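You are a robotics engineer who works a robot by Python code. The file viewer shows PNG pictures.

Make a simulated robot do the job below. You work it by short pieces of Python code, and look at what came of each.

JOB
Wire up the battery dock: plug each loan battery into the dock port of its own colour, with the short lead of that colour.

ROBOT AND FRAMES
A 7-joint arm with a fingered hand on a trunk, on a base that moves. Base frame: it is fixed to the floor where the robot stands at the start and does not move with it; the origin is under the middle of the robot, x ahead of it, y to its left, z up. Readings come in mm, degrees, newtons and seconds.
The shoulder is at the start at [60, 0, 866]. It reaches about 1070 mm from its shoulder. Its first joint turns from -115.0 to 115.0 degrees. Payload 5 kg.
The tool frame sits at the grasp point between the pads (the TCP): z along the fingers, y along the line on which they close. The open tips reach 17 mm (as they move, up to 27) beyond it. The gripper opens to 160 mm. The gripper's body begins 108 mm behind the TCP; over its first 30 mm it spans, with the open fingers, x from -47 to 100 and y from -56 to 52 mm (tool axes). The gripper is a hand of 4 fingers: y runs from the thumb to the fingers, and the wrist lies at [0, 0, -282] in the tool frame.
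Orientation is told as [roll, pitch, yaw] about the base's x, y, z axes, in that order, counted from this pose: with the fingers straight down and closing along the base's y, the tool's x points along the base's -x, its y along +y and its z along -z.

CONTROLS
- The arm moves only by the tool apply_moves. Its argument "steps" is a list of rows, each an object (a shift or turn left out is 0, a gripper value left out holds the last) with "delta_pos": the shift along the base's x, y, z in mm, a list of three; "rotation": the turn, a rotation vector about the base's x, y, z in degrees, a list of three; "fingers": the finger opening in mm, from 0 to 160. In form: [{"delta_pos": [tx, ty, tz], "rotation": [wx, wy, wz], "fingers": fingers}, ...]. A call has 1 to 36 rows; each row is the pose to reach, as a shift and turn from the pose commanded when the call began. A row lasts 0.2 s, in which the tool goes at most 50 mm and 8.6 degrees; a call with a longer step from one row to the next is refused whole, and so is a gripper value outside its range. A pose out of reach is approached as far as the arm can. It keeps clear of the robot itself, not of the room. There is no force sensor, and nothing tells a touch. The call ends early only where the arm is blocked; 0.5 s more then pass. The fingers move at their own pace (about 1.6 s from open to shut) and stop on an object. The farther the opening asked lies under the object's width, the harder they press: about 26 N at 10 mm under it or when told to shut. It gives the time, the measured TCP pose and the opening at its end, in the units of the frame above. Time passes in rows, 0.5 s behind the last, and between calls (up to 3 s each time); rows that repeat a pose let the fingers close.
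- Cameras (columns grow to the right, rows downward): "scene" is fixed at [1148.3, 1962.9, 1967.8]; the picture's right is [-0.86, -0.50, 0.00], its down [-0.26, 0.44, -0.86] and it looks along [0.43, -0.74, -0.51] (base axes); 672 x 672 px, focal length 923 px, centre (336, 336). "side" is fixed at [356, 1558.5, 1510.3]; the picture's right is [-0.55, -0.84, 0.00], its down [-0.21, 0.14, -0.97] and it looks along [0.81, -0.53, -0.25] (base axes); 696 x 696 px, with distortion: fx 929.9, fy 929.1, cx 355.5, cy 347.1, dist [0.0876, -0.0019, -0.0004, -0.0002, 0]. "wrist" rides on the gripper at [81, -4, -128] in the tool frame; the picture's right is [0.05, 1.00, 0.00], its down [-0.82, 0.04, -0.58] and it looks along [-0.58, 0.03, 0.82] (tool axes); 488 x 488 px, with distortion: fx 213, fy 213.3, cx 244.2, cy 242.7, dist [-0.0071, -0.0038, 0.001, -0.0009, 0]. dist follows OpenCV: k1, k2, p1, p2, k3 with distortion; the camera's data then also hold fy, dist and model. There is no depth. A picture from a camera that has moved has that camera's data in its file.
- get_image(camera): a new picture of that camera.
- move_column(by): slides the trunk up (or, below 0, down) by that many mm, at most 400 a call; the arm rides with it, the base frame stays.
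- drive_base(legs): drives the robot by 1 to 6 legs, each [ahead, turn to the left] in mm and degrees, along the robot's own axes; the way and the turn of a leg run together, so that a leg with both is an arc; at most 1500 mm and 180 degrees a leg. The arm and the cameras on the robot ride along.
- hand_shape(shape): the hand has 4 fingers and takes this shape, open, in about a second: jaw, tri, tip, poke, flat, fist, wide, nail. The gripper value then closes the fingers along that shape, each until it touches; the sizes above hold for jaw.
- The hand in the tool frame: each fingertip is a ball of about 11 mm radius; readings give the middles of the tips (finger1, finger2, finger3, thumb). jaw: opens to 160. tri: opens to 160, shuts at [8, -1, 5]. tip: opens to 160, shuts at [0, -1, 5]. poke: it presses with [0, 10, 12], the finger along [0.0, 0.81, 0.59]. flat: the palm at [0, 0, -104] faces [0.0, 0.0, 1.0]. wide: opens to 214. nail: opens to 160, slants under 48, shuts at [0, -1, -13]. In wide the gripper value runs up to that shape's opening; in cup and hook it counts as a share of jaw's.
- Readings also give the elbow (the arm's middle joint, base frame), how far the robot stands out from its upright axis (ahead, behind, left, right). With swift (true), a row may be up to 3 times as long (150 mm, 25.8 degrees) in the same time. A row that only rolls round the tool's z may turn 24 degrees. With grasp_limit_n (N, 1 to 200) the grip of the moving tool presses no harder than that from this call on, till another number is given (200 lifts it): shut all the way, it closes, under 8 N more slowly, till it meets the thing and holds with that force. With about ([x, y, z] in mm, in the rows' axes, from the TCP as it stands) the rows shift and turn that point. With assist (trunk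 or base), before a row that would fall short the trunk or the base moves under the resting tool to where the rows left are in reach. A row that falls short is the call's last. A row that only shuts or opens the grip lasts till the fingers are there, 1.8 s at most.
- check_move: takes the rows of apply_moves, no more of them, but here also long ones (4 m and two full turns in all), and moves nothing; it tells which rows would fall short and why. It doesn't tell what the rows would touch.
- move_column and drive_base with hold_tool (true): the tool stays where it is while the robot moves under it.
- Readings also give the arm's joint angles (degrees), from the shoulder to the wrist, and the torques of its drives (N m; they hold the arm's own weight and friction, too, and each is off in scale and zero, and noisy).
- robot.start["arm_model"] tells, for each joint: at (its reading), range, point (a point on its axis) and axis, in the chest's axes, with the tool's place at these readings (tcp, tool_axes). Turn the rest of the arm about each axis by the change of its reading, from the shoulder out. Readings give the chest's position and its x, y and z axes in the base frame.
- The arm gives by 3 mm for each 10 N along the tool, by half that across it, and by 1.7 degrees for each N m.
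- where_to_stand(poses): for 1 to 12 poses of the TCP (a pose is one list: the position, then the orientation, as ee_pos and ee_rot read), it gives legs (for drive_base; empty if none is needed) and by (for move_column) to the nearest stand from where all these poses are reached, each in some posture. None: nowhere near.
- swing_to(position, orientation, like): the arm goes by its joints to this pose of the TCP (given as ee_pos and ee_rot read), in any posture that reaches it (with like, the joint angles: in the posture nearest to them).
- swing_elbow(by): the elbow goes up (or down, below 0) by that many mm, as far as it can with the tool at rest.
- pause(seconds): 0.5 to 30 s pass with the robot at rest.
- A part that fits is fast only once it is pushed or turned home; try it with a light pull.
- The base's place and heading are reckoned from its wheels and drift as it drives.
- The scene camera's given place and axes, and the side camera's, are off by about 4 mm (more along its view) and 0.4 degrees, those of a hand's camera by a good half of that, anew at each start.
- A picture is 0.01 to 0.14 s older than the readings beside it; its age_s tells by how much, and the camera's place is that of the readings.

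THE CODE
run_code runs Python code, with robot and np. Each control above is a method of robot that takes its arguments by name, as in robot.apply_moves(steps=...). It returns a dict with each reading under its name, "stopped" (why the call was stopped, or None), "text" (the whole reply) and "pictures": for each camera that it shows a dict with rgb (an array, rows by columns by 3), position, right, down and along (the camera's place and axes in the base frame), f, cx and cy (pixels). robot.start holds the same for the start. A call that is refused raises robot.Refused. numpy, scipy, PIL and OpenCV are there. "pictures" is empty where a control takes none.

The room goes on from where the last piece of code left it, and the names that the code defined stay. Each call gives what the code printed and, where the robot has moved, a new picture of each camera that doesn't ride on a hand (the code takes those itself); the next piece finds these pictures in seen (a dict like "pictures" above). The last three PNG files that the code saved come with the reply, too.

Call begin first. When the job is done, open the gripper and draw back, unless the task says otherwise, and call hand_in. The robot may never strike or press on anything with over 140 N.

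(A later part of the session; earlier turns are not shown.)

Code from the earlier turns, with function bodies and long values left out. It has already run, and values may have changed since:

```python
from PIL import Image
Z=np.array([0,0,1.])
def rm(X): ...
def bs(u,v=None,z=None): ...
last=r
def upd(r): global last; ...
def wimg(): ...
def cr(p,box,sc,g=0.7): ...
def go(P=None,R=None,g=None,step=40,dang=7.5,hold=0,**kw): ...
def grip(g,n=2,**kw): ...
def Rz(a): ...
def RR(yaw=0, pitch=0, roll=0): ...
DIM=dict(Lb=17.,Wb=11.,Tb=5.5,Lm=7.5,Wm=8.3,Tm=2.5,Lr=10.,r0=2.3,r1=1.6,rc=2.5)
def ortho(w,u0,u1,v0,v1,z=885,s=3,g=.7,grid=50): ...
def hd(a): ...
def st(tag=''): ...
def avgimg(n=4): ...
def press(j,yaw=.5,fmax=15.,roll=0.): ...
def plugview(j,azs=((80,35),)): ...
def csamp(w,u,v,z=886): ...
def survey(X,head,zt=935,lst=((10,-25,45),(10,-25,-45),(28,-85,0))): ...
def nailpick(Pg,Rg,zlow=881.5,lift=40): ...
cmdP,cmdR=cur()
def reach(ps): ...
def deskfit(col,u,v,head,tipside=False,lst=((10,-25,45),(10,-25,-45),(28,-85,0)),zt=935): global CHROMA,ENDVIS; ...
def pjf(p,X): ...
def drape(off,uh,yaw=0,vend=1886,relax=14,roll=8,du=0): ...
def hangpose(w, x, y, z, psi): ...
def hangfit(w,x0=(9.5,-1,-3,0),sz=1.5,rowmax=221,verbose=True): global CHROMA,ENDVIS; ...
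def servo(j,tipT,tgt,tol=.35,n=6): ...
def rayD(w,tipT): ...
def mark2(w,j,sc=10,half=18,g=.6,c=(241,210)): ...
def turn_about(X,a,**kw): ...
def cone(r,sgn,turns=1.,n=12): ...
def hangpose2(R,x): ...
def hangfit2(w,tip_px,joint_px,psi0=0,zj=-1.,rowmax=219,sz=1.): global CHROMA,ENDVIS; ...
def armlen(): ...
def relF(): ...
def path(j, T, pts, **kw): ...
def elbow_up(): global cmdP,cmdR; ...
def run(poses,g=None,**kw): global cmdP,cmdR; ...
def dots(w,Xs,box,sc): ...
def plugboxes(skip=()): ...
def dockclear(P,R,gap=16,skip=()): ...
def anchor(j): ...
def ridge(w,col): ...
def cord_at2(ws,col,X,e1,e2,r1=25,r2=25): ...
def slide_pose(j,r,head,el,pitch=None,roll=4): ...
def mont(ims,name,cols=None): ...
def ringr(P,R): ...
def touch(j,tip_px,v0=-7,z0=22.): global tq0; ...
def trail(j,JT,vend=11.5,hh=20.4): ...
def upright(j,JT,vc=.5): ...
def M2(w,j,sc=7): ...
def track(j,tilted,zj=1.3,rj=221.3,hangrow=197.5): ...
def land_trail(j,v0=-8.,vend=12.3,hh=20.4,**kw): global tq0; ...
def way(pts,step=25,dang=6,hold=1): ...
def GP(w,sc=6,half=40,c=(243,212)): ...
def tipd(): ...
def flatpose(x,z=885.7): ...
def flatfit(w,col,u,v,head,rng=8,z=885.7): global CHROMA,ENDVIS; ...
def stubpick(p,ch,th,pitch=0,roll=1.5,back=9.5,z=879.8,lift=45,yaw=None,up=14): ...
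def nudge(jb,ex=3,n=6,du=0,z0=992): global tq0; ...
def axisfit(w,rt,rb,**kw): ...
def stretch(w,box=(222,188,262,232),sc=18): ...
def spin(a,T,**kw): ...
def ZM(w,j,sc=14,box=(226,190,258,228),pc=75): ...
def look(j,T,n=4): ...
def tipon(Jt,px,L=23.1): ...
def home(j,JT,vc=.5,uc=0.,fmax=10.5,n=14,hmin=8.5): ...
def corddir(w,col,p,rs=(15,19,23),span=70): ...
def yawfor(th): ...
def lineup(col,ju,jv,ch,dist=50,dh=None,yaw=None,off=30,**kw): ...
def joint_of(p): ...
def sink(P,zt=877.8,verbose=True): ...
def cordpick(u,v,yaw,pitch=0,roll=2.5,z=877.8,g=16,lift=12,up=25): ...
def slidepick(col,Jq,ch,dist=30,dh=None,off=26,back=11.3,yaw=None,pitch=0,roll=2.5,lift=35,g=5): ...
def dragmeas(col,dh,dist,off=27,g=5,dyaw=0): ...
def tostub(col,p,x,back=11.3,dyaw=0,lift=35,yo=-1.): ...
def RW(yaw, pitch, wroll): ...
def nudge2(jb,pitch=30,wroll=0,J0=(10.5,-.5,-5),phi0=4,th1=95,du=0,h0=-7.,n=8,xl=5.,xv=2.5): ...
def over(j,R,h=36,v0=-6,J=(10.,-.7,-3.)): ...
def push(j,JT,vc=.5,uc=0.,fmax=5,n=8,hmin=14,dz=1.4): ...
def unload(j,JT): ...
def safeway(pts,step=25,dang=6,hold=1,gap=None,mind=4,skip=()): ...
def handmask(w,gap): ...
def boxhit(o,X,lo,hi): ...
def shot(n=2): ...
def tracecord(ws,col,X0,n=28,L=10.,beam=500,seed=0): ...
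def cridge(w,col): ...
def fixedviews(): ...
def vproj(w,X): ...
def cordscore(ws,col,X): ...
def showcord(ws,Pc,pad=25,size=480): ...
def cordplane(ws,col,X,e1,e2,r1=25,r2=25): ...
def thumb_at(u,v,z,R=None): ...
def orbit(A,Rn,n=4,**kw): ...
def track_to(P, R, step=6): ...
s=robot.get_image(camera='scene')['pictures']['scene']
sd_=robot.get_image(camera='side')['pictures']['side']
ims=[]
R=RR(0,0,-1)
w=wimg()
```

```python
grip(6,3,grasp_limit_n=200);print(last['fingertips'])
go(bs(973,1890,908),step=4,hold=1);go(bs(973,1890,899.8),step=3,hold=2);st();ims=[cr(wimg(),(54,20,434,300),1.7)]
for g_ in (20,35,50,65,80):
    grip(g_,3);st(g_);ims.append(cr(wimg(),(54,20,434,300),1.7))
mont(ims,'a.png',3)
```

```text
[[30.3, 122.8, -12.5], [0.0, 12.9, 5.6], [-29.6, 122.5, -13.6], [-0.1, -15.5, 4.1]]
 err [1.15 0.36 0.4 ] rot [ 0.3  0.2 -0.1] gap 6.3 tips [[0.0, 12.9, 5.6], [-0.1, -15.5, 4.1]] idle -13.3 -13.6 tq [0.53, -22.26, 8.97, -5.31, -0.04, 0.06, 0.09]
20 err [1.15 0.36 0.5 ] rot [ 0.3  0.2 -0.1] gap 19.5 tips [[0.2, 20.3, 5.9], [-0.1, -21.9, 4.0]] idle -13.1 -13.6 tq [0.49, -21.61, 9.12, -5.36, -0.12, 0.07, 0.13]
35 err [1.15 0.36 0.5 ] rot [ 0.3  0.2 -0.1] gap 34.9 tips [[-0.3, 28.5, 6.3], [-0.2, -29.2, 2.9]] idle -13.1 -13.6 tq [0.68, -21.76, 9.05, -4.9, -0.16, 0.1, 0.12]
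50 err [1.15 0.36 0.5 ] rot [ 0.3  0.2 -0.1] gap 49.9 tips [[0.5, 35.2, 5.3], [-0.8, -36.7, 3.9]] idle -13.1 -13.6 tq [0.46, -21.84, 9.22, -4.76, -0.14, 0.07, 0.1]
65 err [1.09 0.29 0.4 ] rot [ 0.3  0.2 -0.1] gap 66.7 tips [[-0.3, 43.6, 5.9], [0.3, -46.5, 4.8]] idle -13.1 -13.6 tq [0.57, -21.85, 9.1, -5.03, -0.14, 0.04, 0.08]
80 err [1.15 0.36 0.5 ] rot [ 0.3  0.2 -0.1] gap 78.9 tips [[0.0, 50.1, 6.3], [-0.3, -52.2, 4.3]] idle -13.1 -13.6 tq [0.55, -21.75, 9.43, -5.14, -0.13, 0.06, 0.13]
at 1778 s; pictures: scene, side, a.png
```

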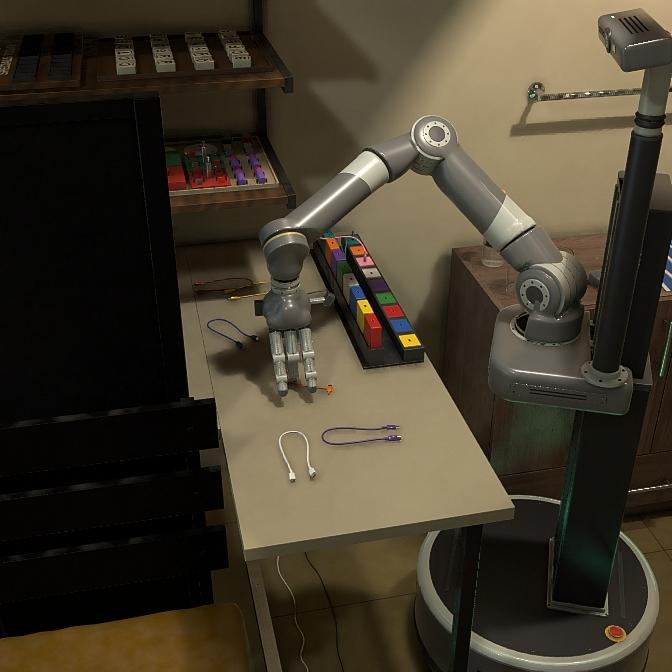

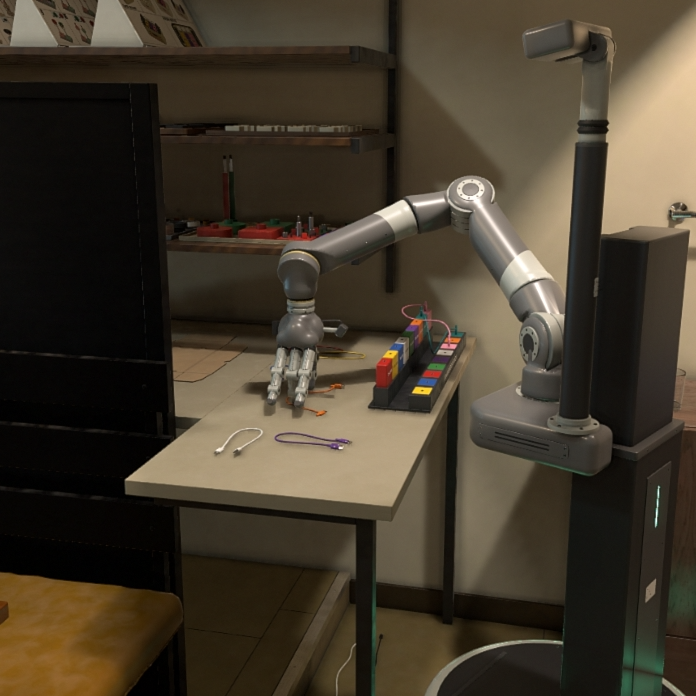

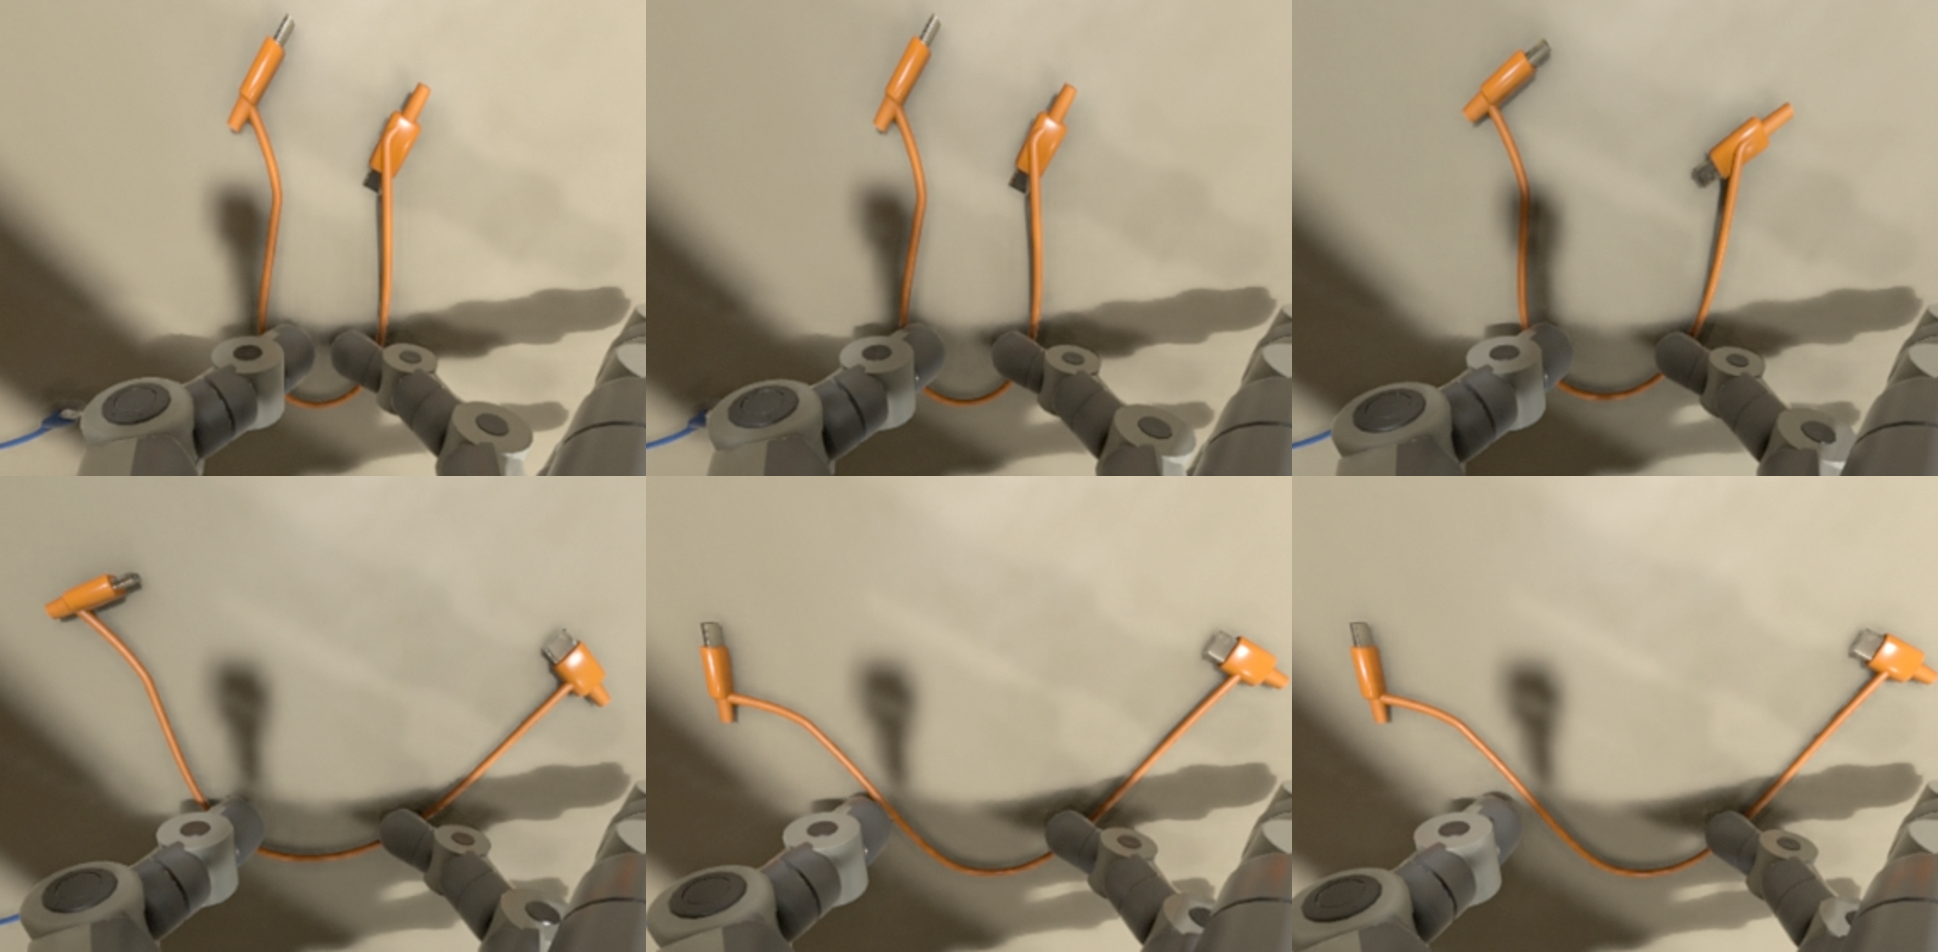

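```python
go(bs(975,1915,985),RR(0,0,0),hold=2);w=wimg();Image.fromarray(ortho(w,840,1120,1760,1960,z=884.3,s=4)).save('o.png')
```

```text
at 1779 s; pictures: scene, side, o.png
```

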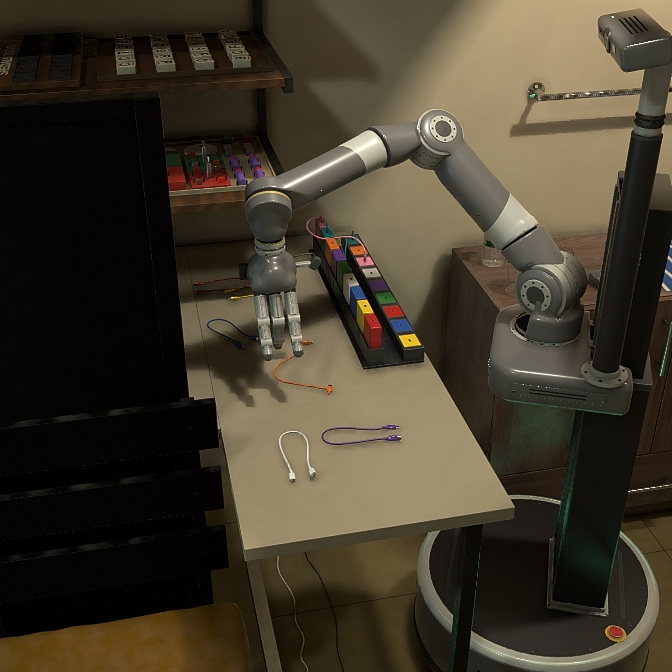

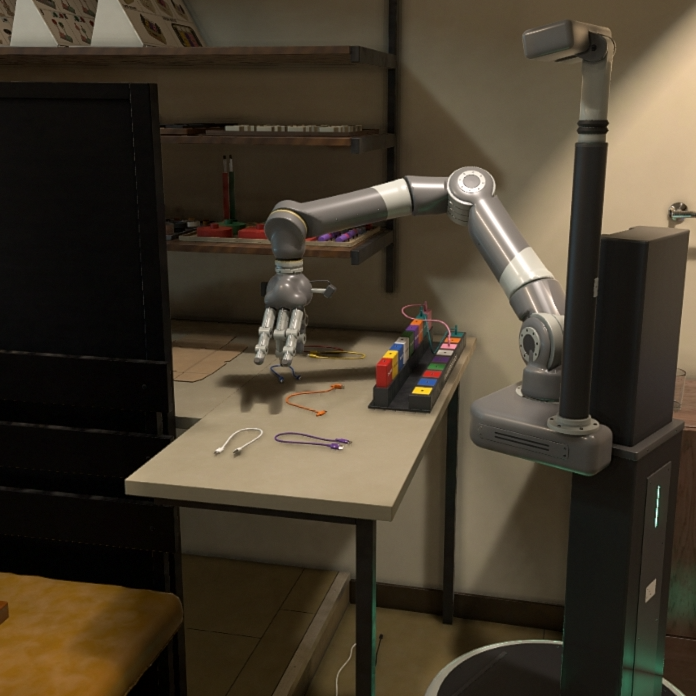

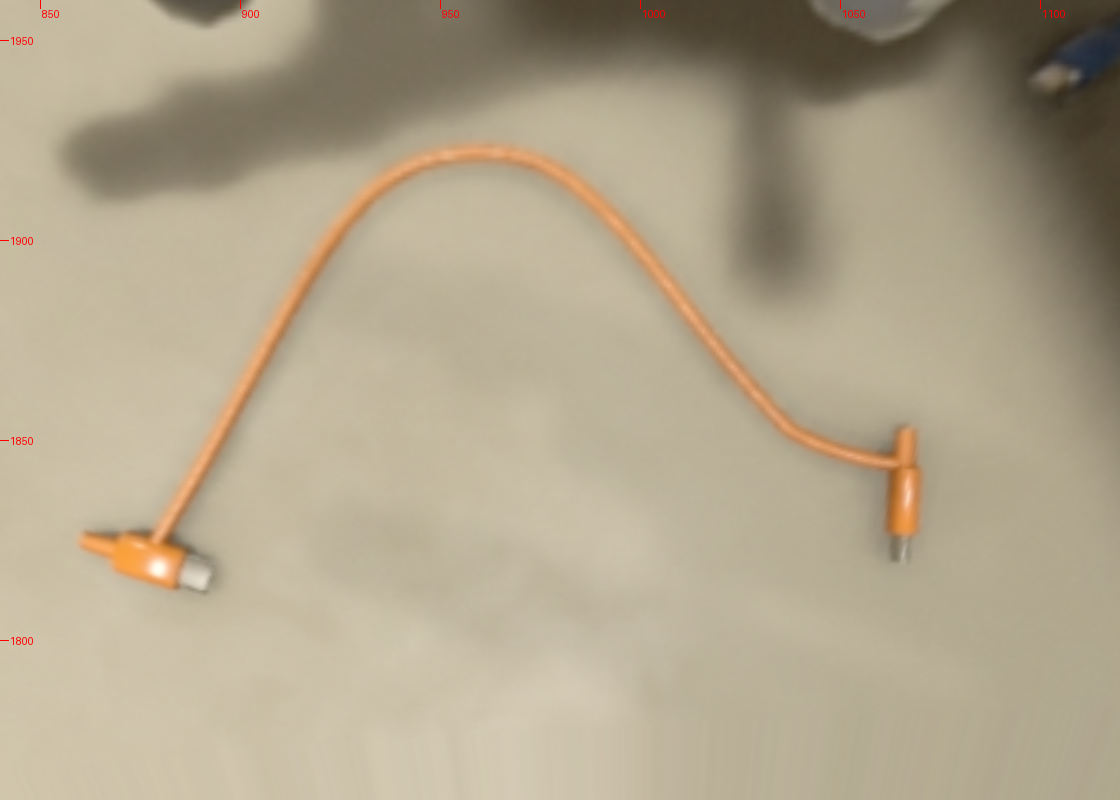

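```python
upd(robot.hand_shape(shape='nail'));grip(16,9,grasp_limit_n=200)
ims=cordpick(890,1848,-28,lift=4)
go(cmdP+hd(50)*45,Rz(-15)@cmdR,step=6,hold=1);go(cmdP-Z*2.5,step=3,hold=1);ims.append(cr(wimg(),(164,110,324,270),3))
grip(5,4,grasp_limit_n=200);w=avgimg(2);ims.append(cr(w,(164,110,324,270),3));mont(ims,'a.png',3)
c=rm(cmdP);Image.fromarray(ortho(w,c[0]-60,c[0]+30,c[1]-60,c[1]+30,z=884.5,s=10,grid=10)).save('o.png')
```

```text
sunk [ 890.27 1848.87  878.9 ] cmd [ 890.33 1846.86  877.8 ] tq -18.9
shut 18.3 [ 889.74 1848.    878.5 ] -17.85
at 1796 s; pictures: scene, side, a.png, o.png
```

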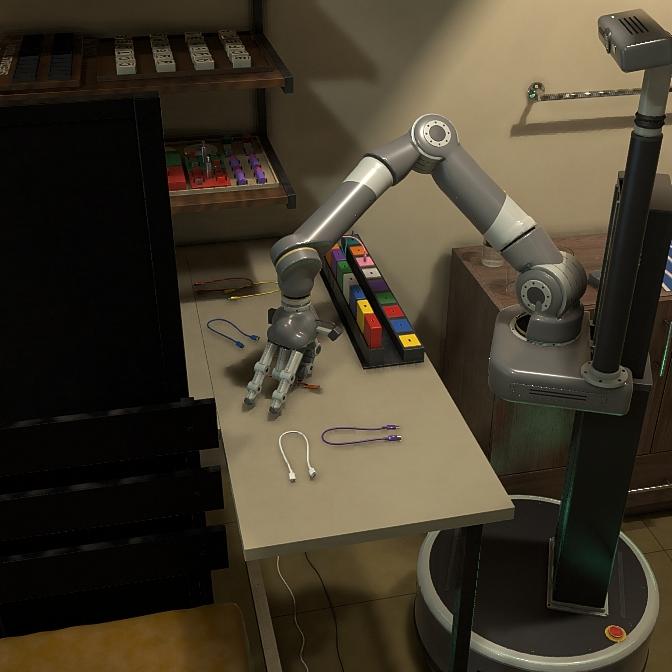

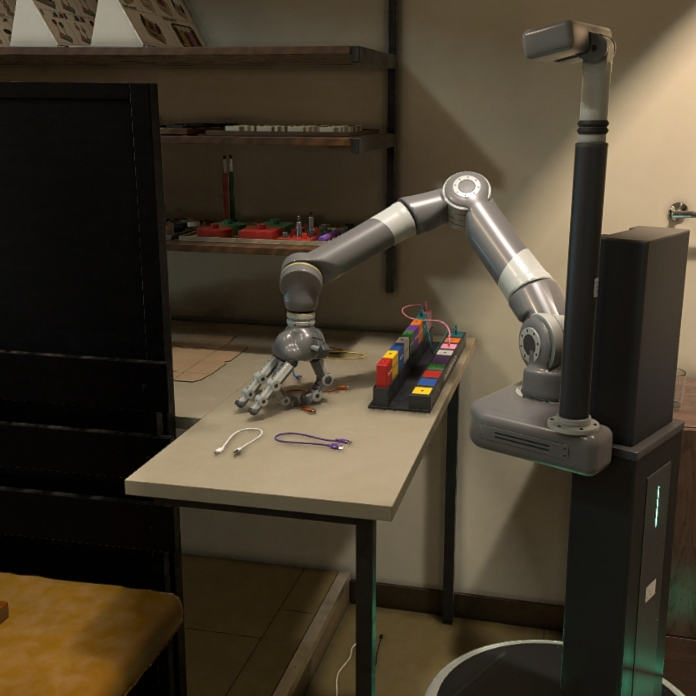

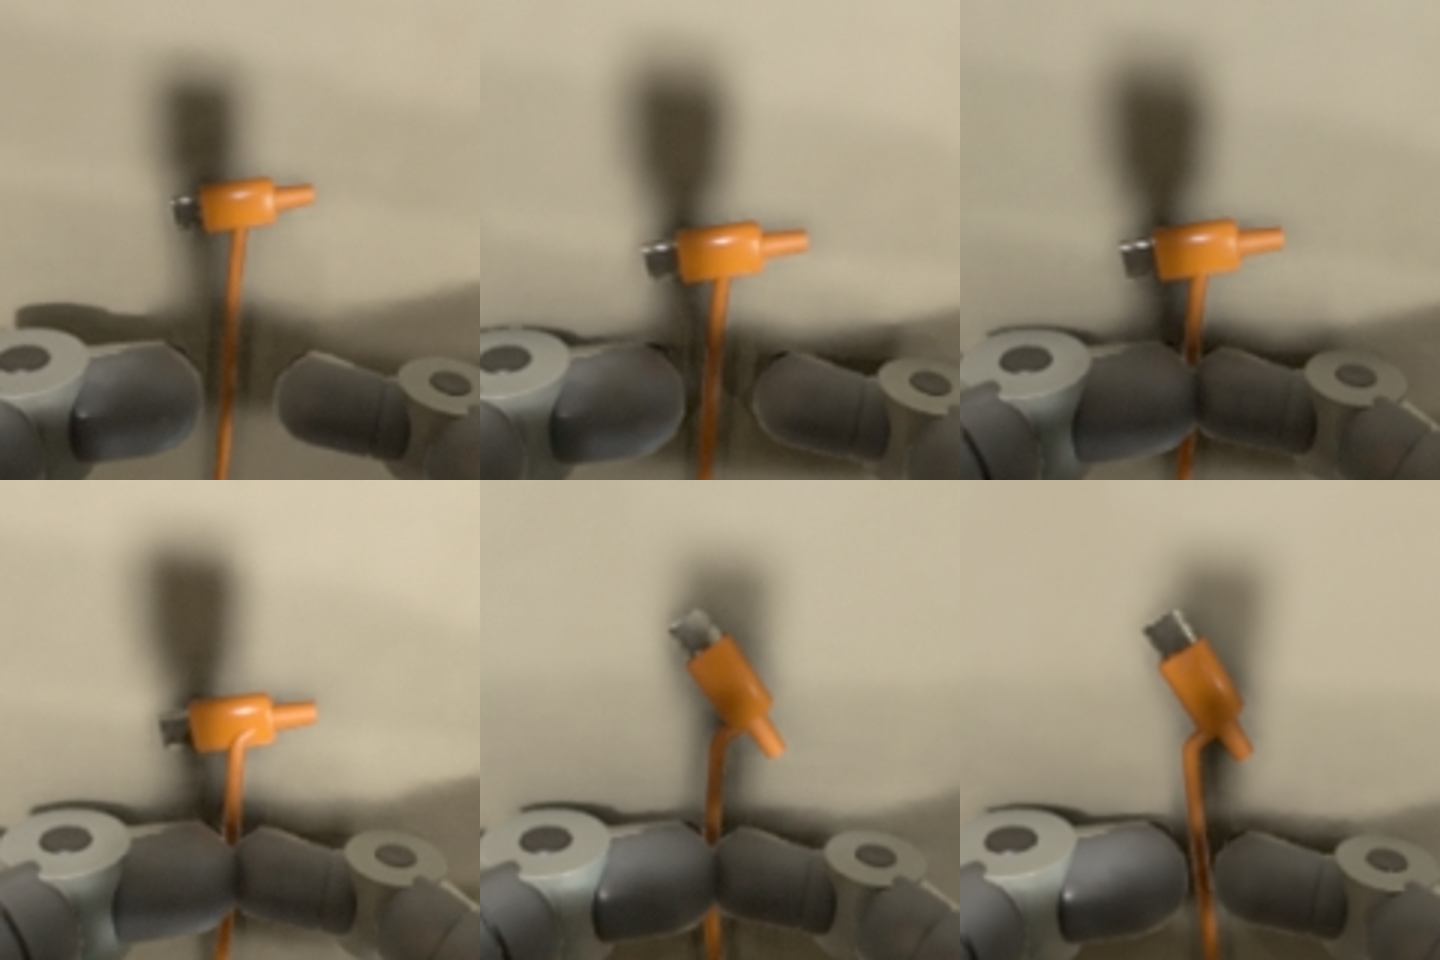

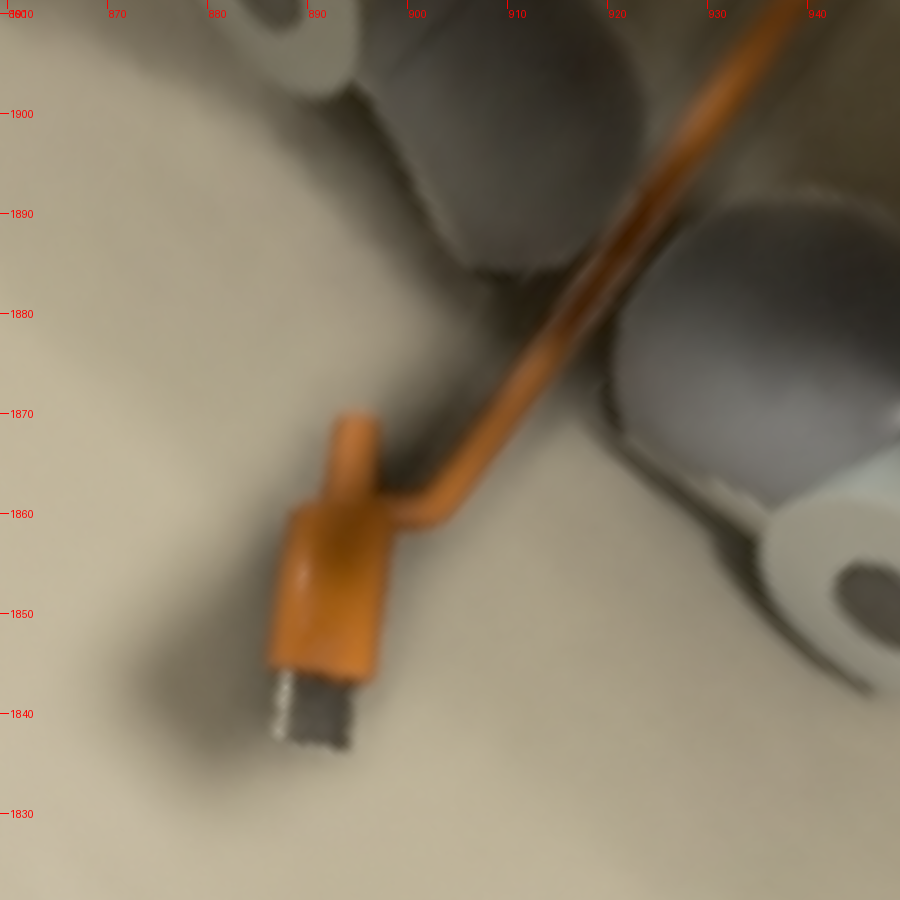

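```python
Q=cmdP.copy();Q[2]=877.8;go(Q,step=3,hold=1);grip(0,4,grasp_limit_n=5);print(tipd())
go(cmdP+Z*4.5,step=4);go(cmdP+hd(10)*45,Rz(-8)@cmdR,step=6,hold=1);go(cmdP-Z*2.5,step=3,hold=1)
grip(5,4,grasp_limit_n=200);grip(14,3);go(cmdP+Z*10,step=4,hold=2);w=avgimg(3)
c=rm(cmdP);print(c);Image.fromarray(ortho(w,c[0]-60,c[0]+30,c[1]-60,c[1]+30,z=884.5,s=10,grid=10)).save('o.png')
```

```text
20.1
[ 963.57 1889.15  889.8 ]
at 1805 s; pictures: scene, side, o.png
```

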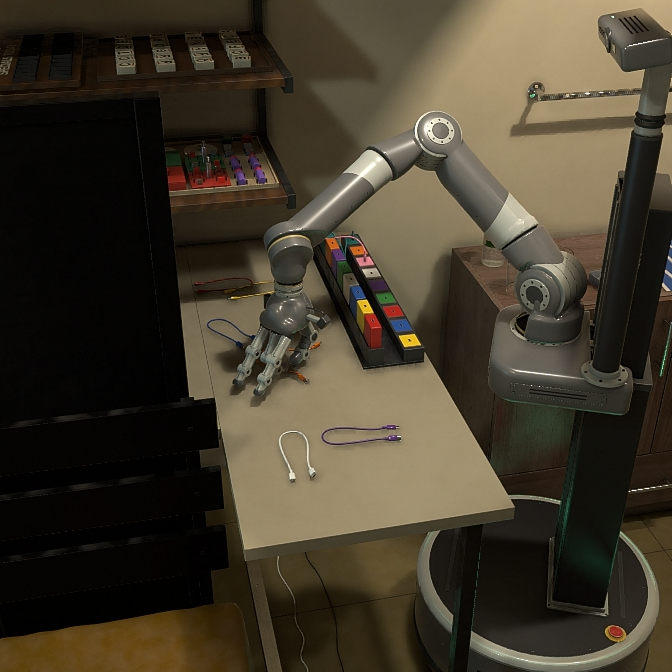

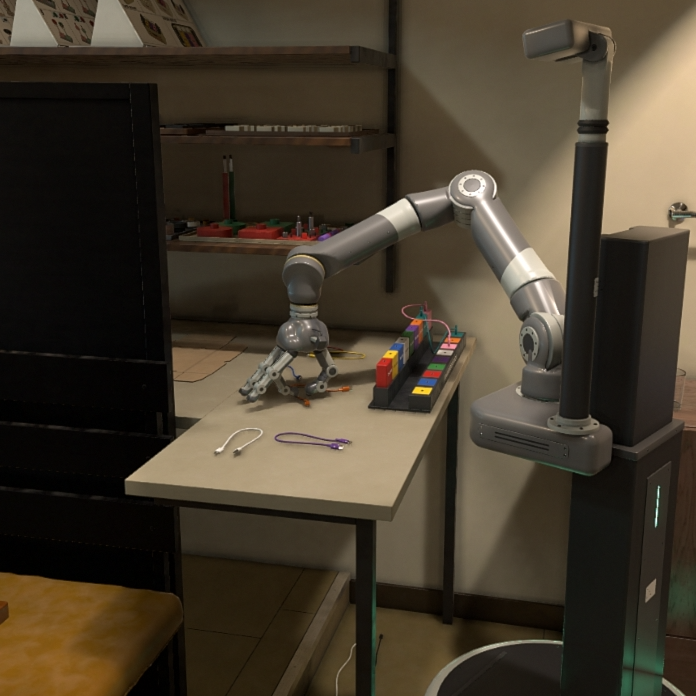

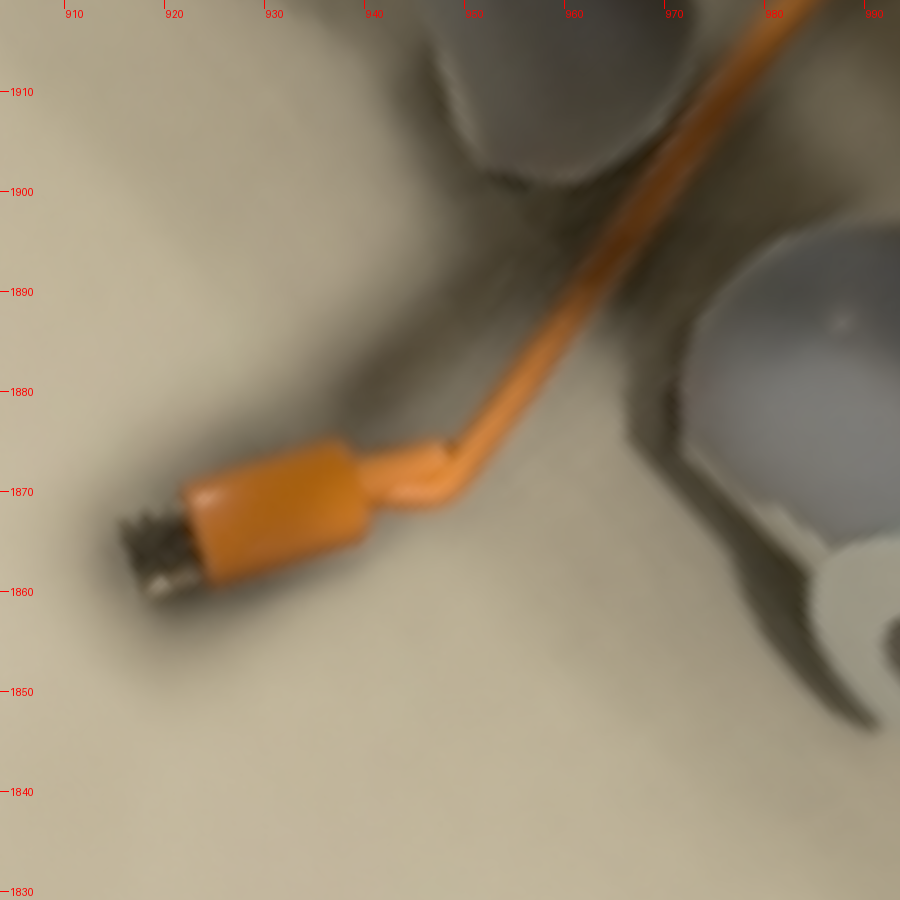

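```python
R=RR(-65,0,3);go(bs(948,1871.5,893),R,hold=1);sink(bs(948,1871.5,0),881.);ims=[GP(wimg())]
grip(0,4,grasp_limit_n=5);st('5');ims.append(GP(wimg()))
grip(0,4,grasp_limit_n=11);st('11');ims.append(GP(wimg()))
grip(6,4,grasp_limit_n=200);ims.append(GP(wimg()));grip(14,3);go(cmdP+Z*10+hd(25)*15,step=5,hold=2);w=avgimg(3);mont(ims,'a.png')
Image.fromarray(ortho(w,903,993,1829,1919,z=884.5,s=8,grid=10)).save('o.png')
```

```text
sunk [ 949.31 1869.5   881.7 ] cmd [ 948.79 1870.42  881.  ] tq -20.61
5 err [ 0.44 -0.72  0.9 ] rot [0.2  0.19 0.11] gap 0.0 tips [[0.2, 8.2, -10.6], [0.0, -12.0, -12.9]] idle -8.0 -8.9 tq [0.56, -19.88, 8.28, -4.91, -0.13, 0.03, 0.09]
11 err [0.66 0.99 1.3 ] rot [-0.3   0.29  0.22] gap 0.0 tips [[0.2, 8.2, -10.6], [-0.2, -12.1, -13.2]] idle 0.4 -1.0 tq [1.52, -19.52, 7.46, -3.95, -0.03, 0.44, 0.09]
at 1816 s; pictures: scene, side, a.png, o.png
```

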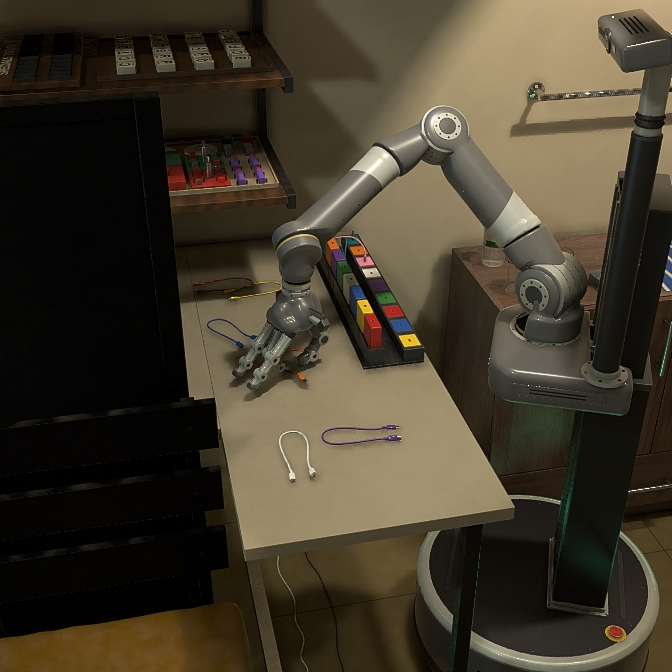

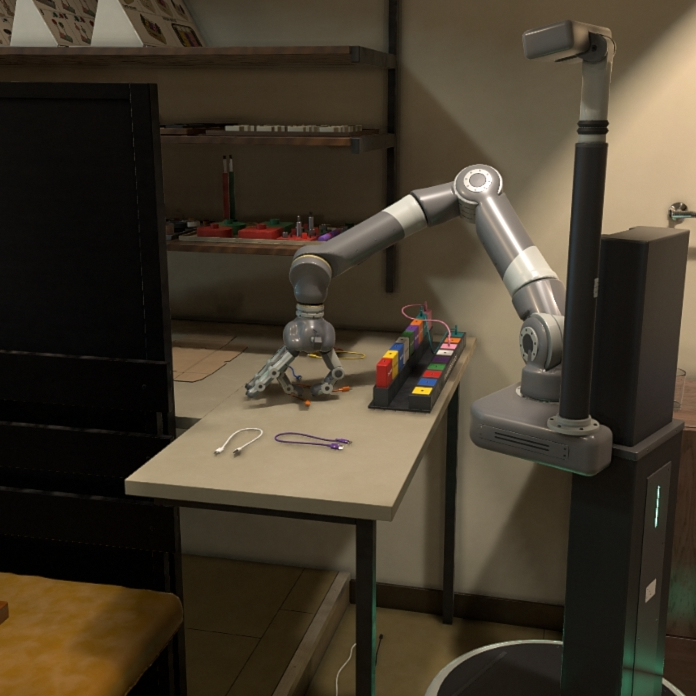

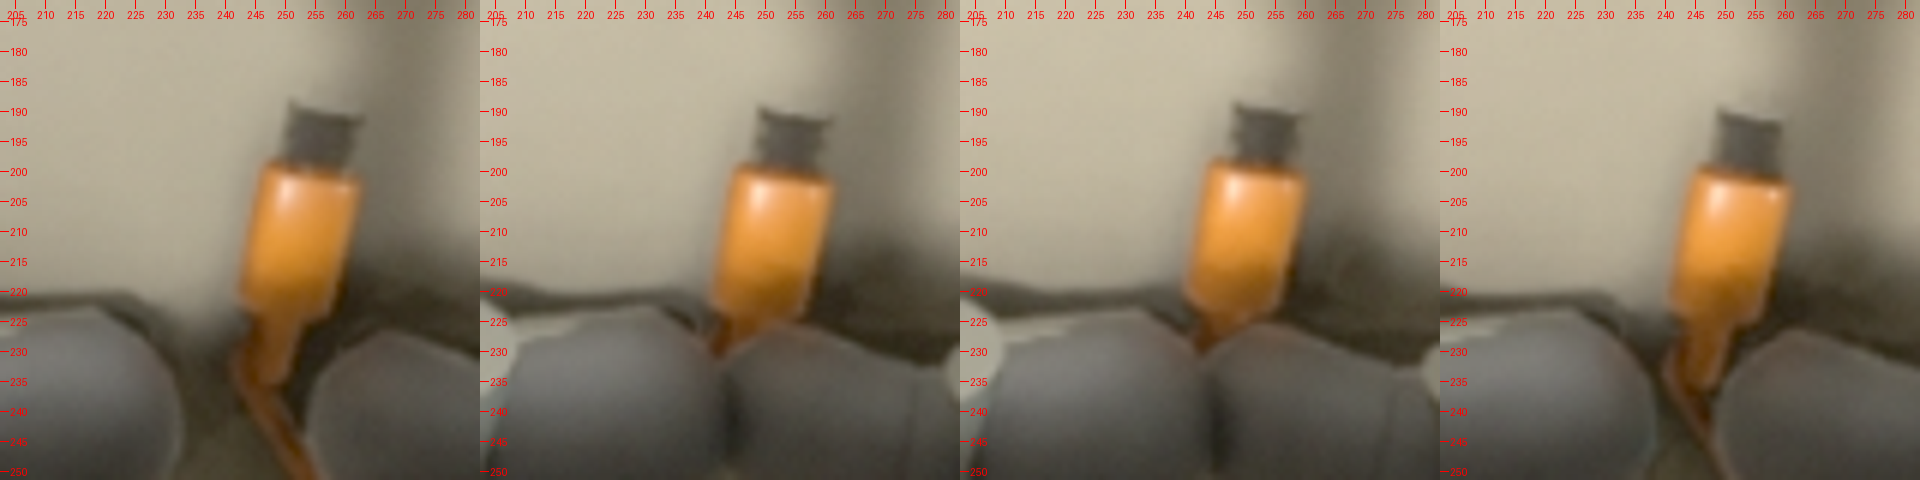

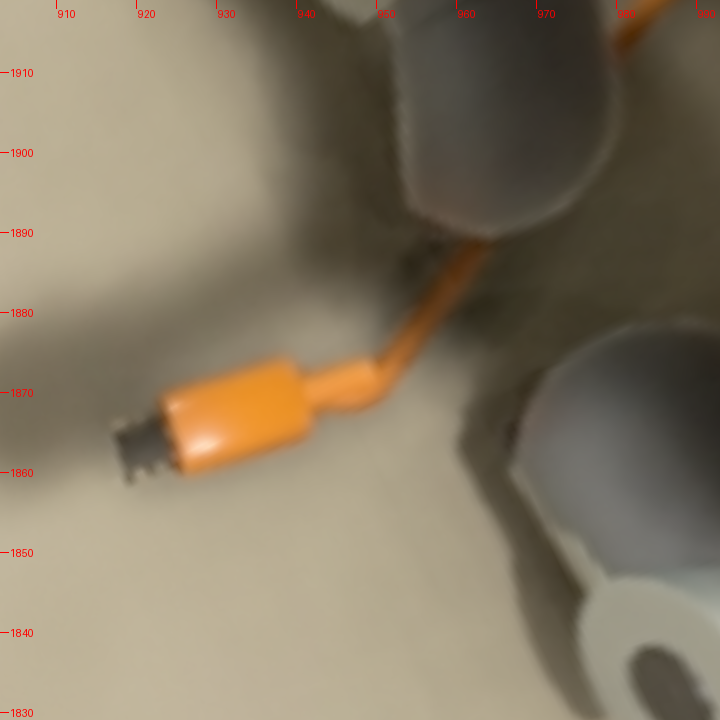

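```python
R=RR(-65,0,2.5);go(bs(949.5,1871,893),R,hold=1);sink(bs(949.5,1871,0),877.8);ims=[GP(wimg())]
grip(0,4,grasp_limit_n=5);st('5');ims.append(GP(wimg()))
go(cmdP+Z*8,step=4,hold=1);grip(0,4,grasp_limit_n=12);st('12');ims.append(GP(wimg()))
grip(0,3,grasp_limit_n=5);go(cmdP-Z*6,step=3,hold=1)
grip(6,4,grasp_limit_n=200);ims.append(GP(wimg()));grip(14,3);go(cmdP+Z*10+hd(25)*15,step=5,hold=2);w=avgimg(3);mont(ims,'a.png')
Image.fromarray(ortho(w,903,993,1829,1919,z=884.5,s=8,grid=10)).save('o.png')
```

```text
sunk [ 951.04 1870.34  878.9 ] cmd [ 950.49 1870.19  877.8 ] tq -20.05
5 err [0.7  0.15 1.3 ] rot [0.5  0.09 0.2 ] gap 0.0 tips [[-0.8, 7.9, -10.6], [1.2, -12.3, -13.2]] idle -6.4 -6.1 tq [1.33, -19.57, 7.23, -4.14, -0.09, 0.05, 0.19]
12 err [0.96 2.64 0.  ] rot [-0.5   0.19  0.11] gap 0.0 tips [[-0.5, 7.0, -10.9], [1.2, -12.3, -13.2]] idle 2.8 2.2 tq [1.56, -19.67, 7.2, -3.98, -0.06, 0.65, 0.14]
at 1828 s; pictures: scene, side, a.png, o.png
```

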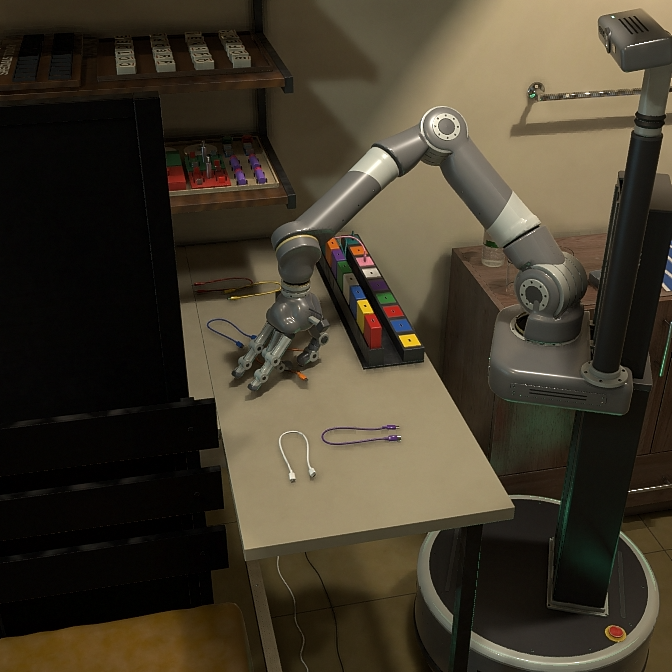

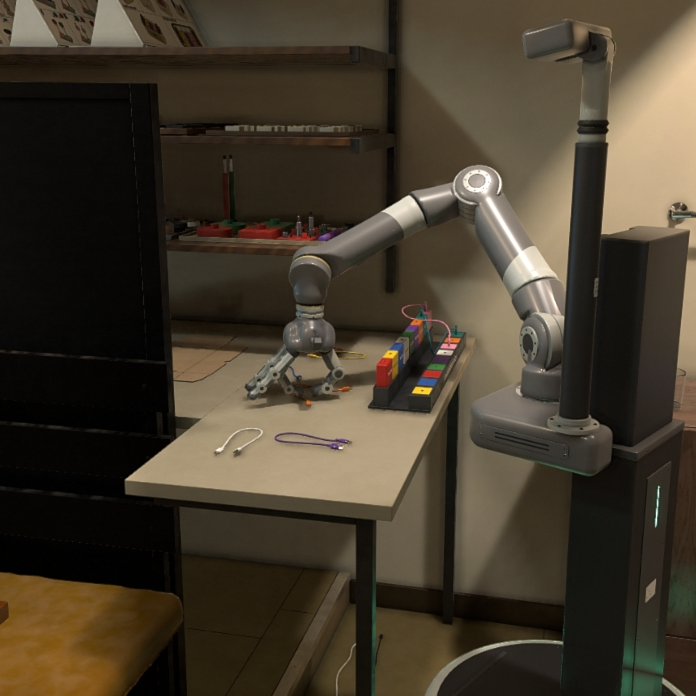

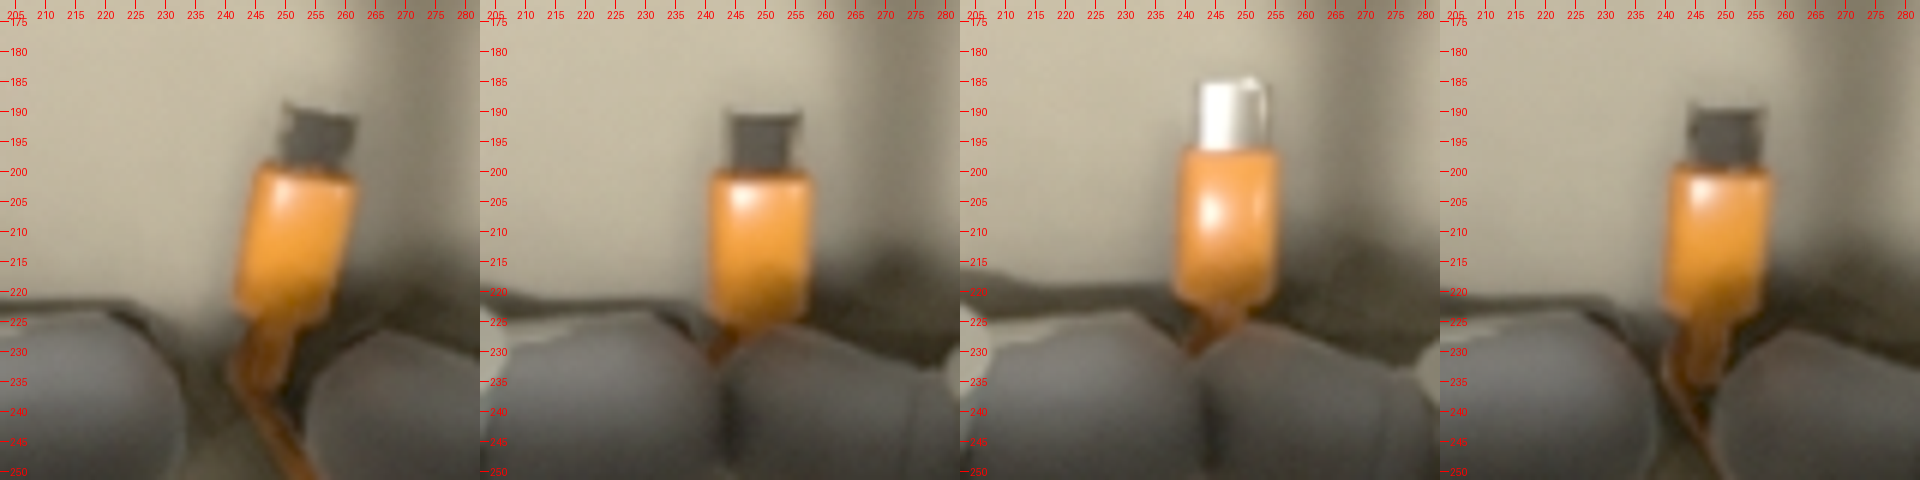

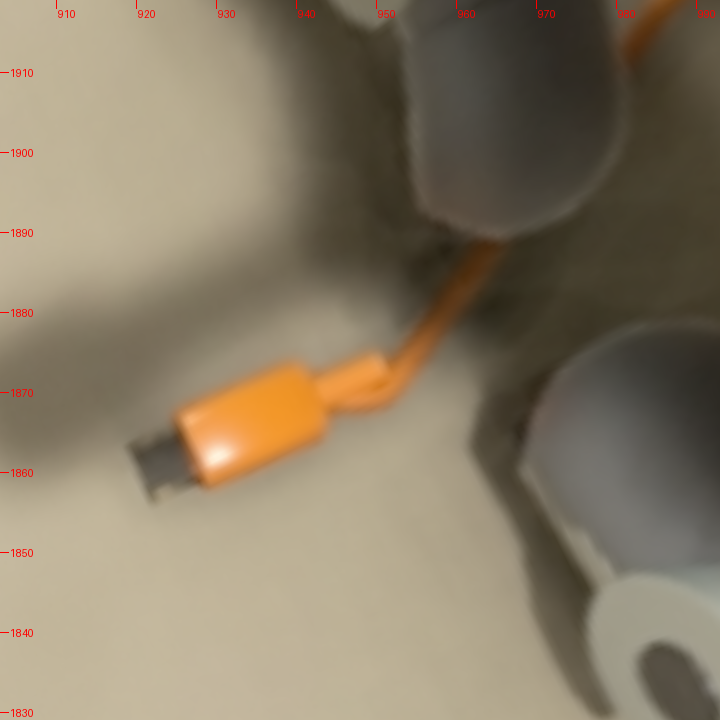

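```python
go(cmdP+Z*70,hold=1);upd(robot.hand_shape(shape='tri'));ims=[]
for g_ in (40,20,10,5,0):
    grip(g_,4,grasp_limit_n=8);print(g_,last['finger_gap'],last['fingertips']);ims.append(cr(wimg(),(164,140,324,300),2.4))
mont(ims,'a.png');grip(20,4,grasp_limit_n=200)
```

```text
40 42.4 [[30.6, 29.7, 6.4], [-0.3, 31.0, 5.5], [-30.6, 124.6, -14.0], [0.0, -32.7, 3.3]]
20 17.4 [[29.3, 19.8, 7.6], [-0.5, 19.3, 7.2], [-30.1, 125.6, -14.9], [-0.3, -22.9, 4.9]]
10 8.4 [[30.1, 14.7, 6.9], [0.3, 14.5, 6.0], [-30.1, 125.6, -14.9], [-0.4, -16.6, 4.0]]
5 4.4 [[29.2, 13.3, 6.9], [-0.5, 13.3, 6.7], [-30.5, 123.9, -14.0], [0.1, -15.6, 4.0]]
0 0.0 [[30.3, 0.3, 4.1], [-1.3, 8.3, 7.4], [-30.0, 105.5, -1.1], [0.0, -10.2, 3.4]]
at 1842 s; pictures: scene, side, a.png
```

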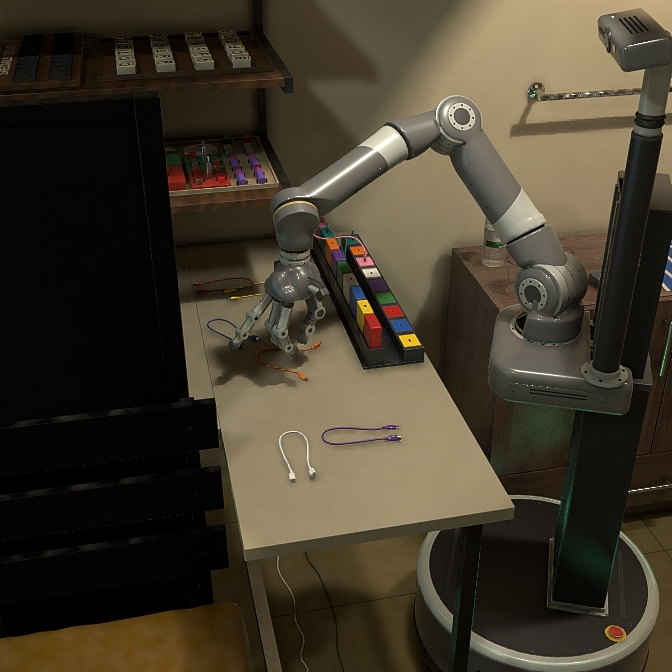

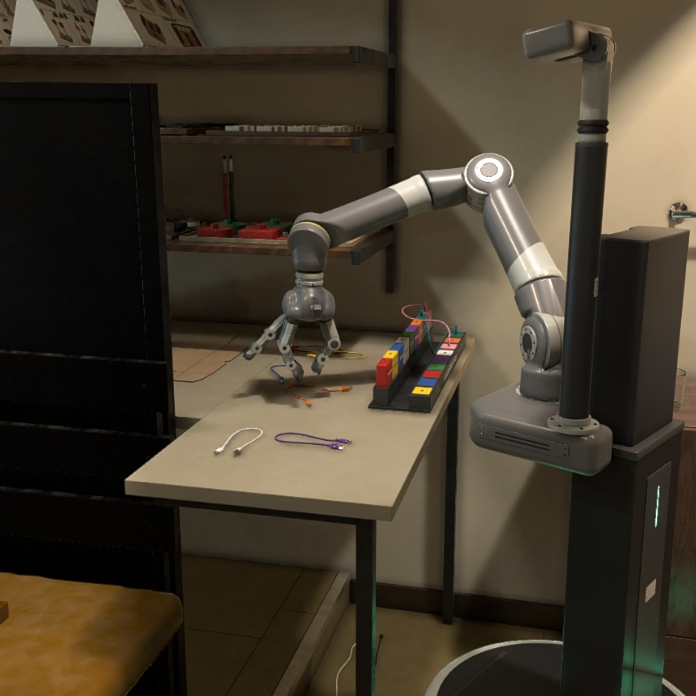

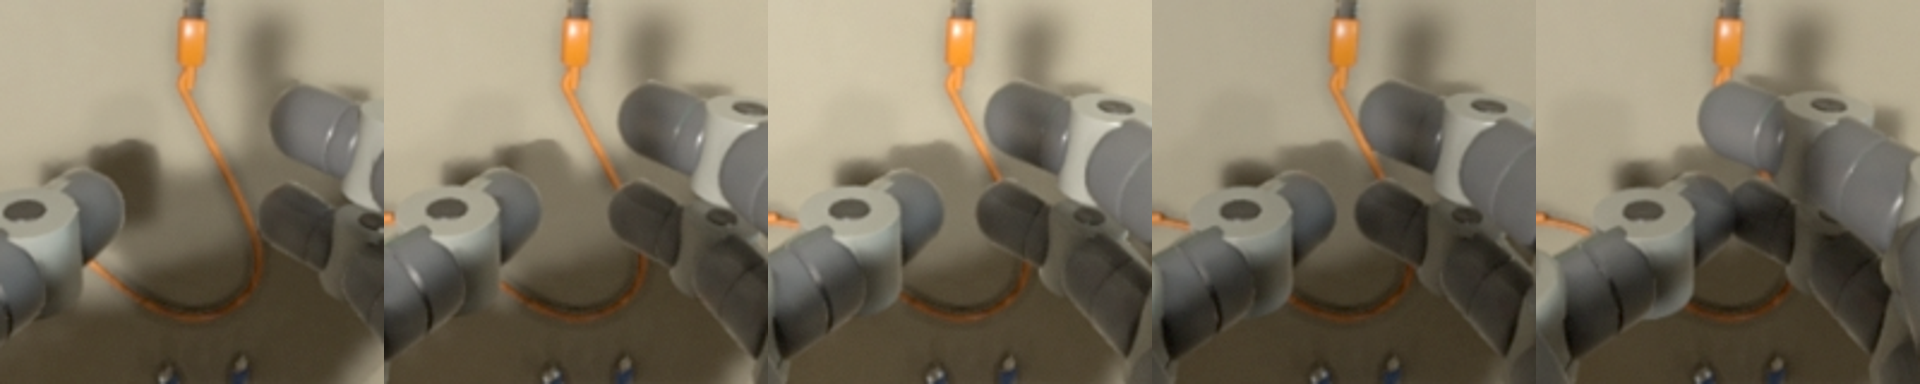

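```python
upd(robot.hand_shape(shape='jaw'));grip(40,7,grasp_limit_n=200)
R=RR(-65,0,2.5);P=bs(951,1870,0)+hd(115)*3+hd(25)*0.5;P[2]=915;go(P,R,hold=1);sink(P,898.7);st();
B_=(174,140,314,290);ims=[cr(wimg(),B_,3.4)]
for g_ in (20,10,5):
    grip(g_,3,grasp_limit_n=5);print(g_,last['fingertips']);ims.append(cr(wimg(),B_,3.4))
mont(ims,'a.png')
```

```text
sunk [ 949.1 1873.1  900.5] cmd [ 949.63 1872.15  898.7 ] tq -19.56
 err [-0.53  0.95  1.8 ] rot [ 0.2  -0.01  0.2 ] gap 39.9 tips [[-0.3, 29.6, 5.9], [0.9, -32.1, 3.8]] idle 6.1 6.6 tq [0.24, -19.56, 7.37, -5.19, -0.13, 0.1, 0.17]
20 [[29.9, 21.2, 7.3], [0.4, 21.3, 6.0], [-29.8, 20.8, 7.2], [-0.1, -20.9, 3.8]]
10 [[30.0, 14.6, 6.3], [-0.5, 16.5, 6.0], [-30.6, 15.0, 7.3], [0.1, -14.6, 3.5]]
5 [[29.7, 13.4, 4.9], [0.3, 13.0, 5.1], [-30.1, 11.7, 5.5], [-0.1, -11.8, 1.9]]
at 1854 s; pictures: scene, side, a.png
```

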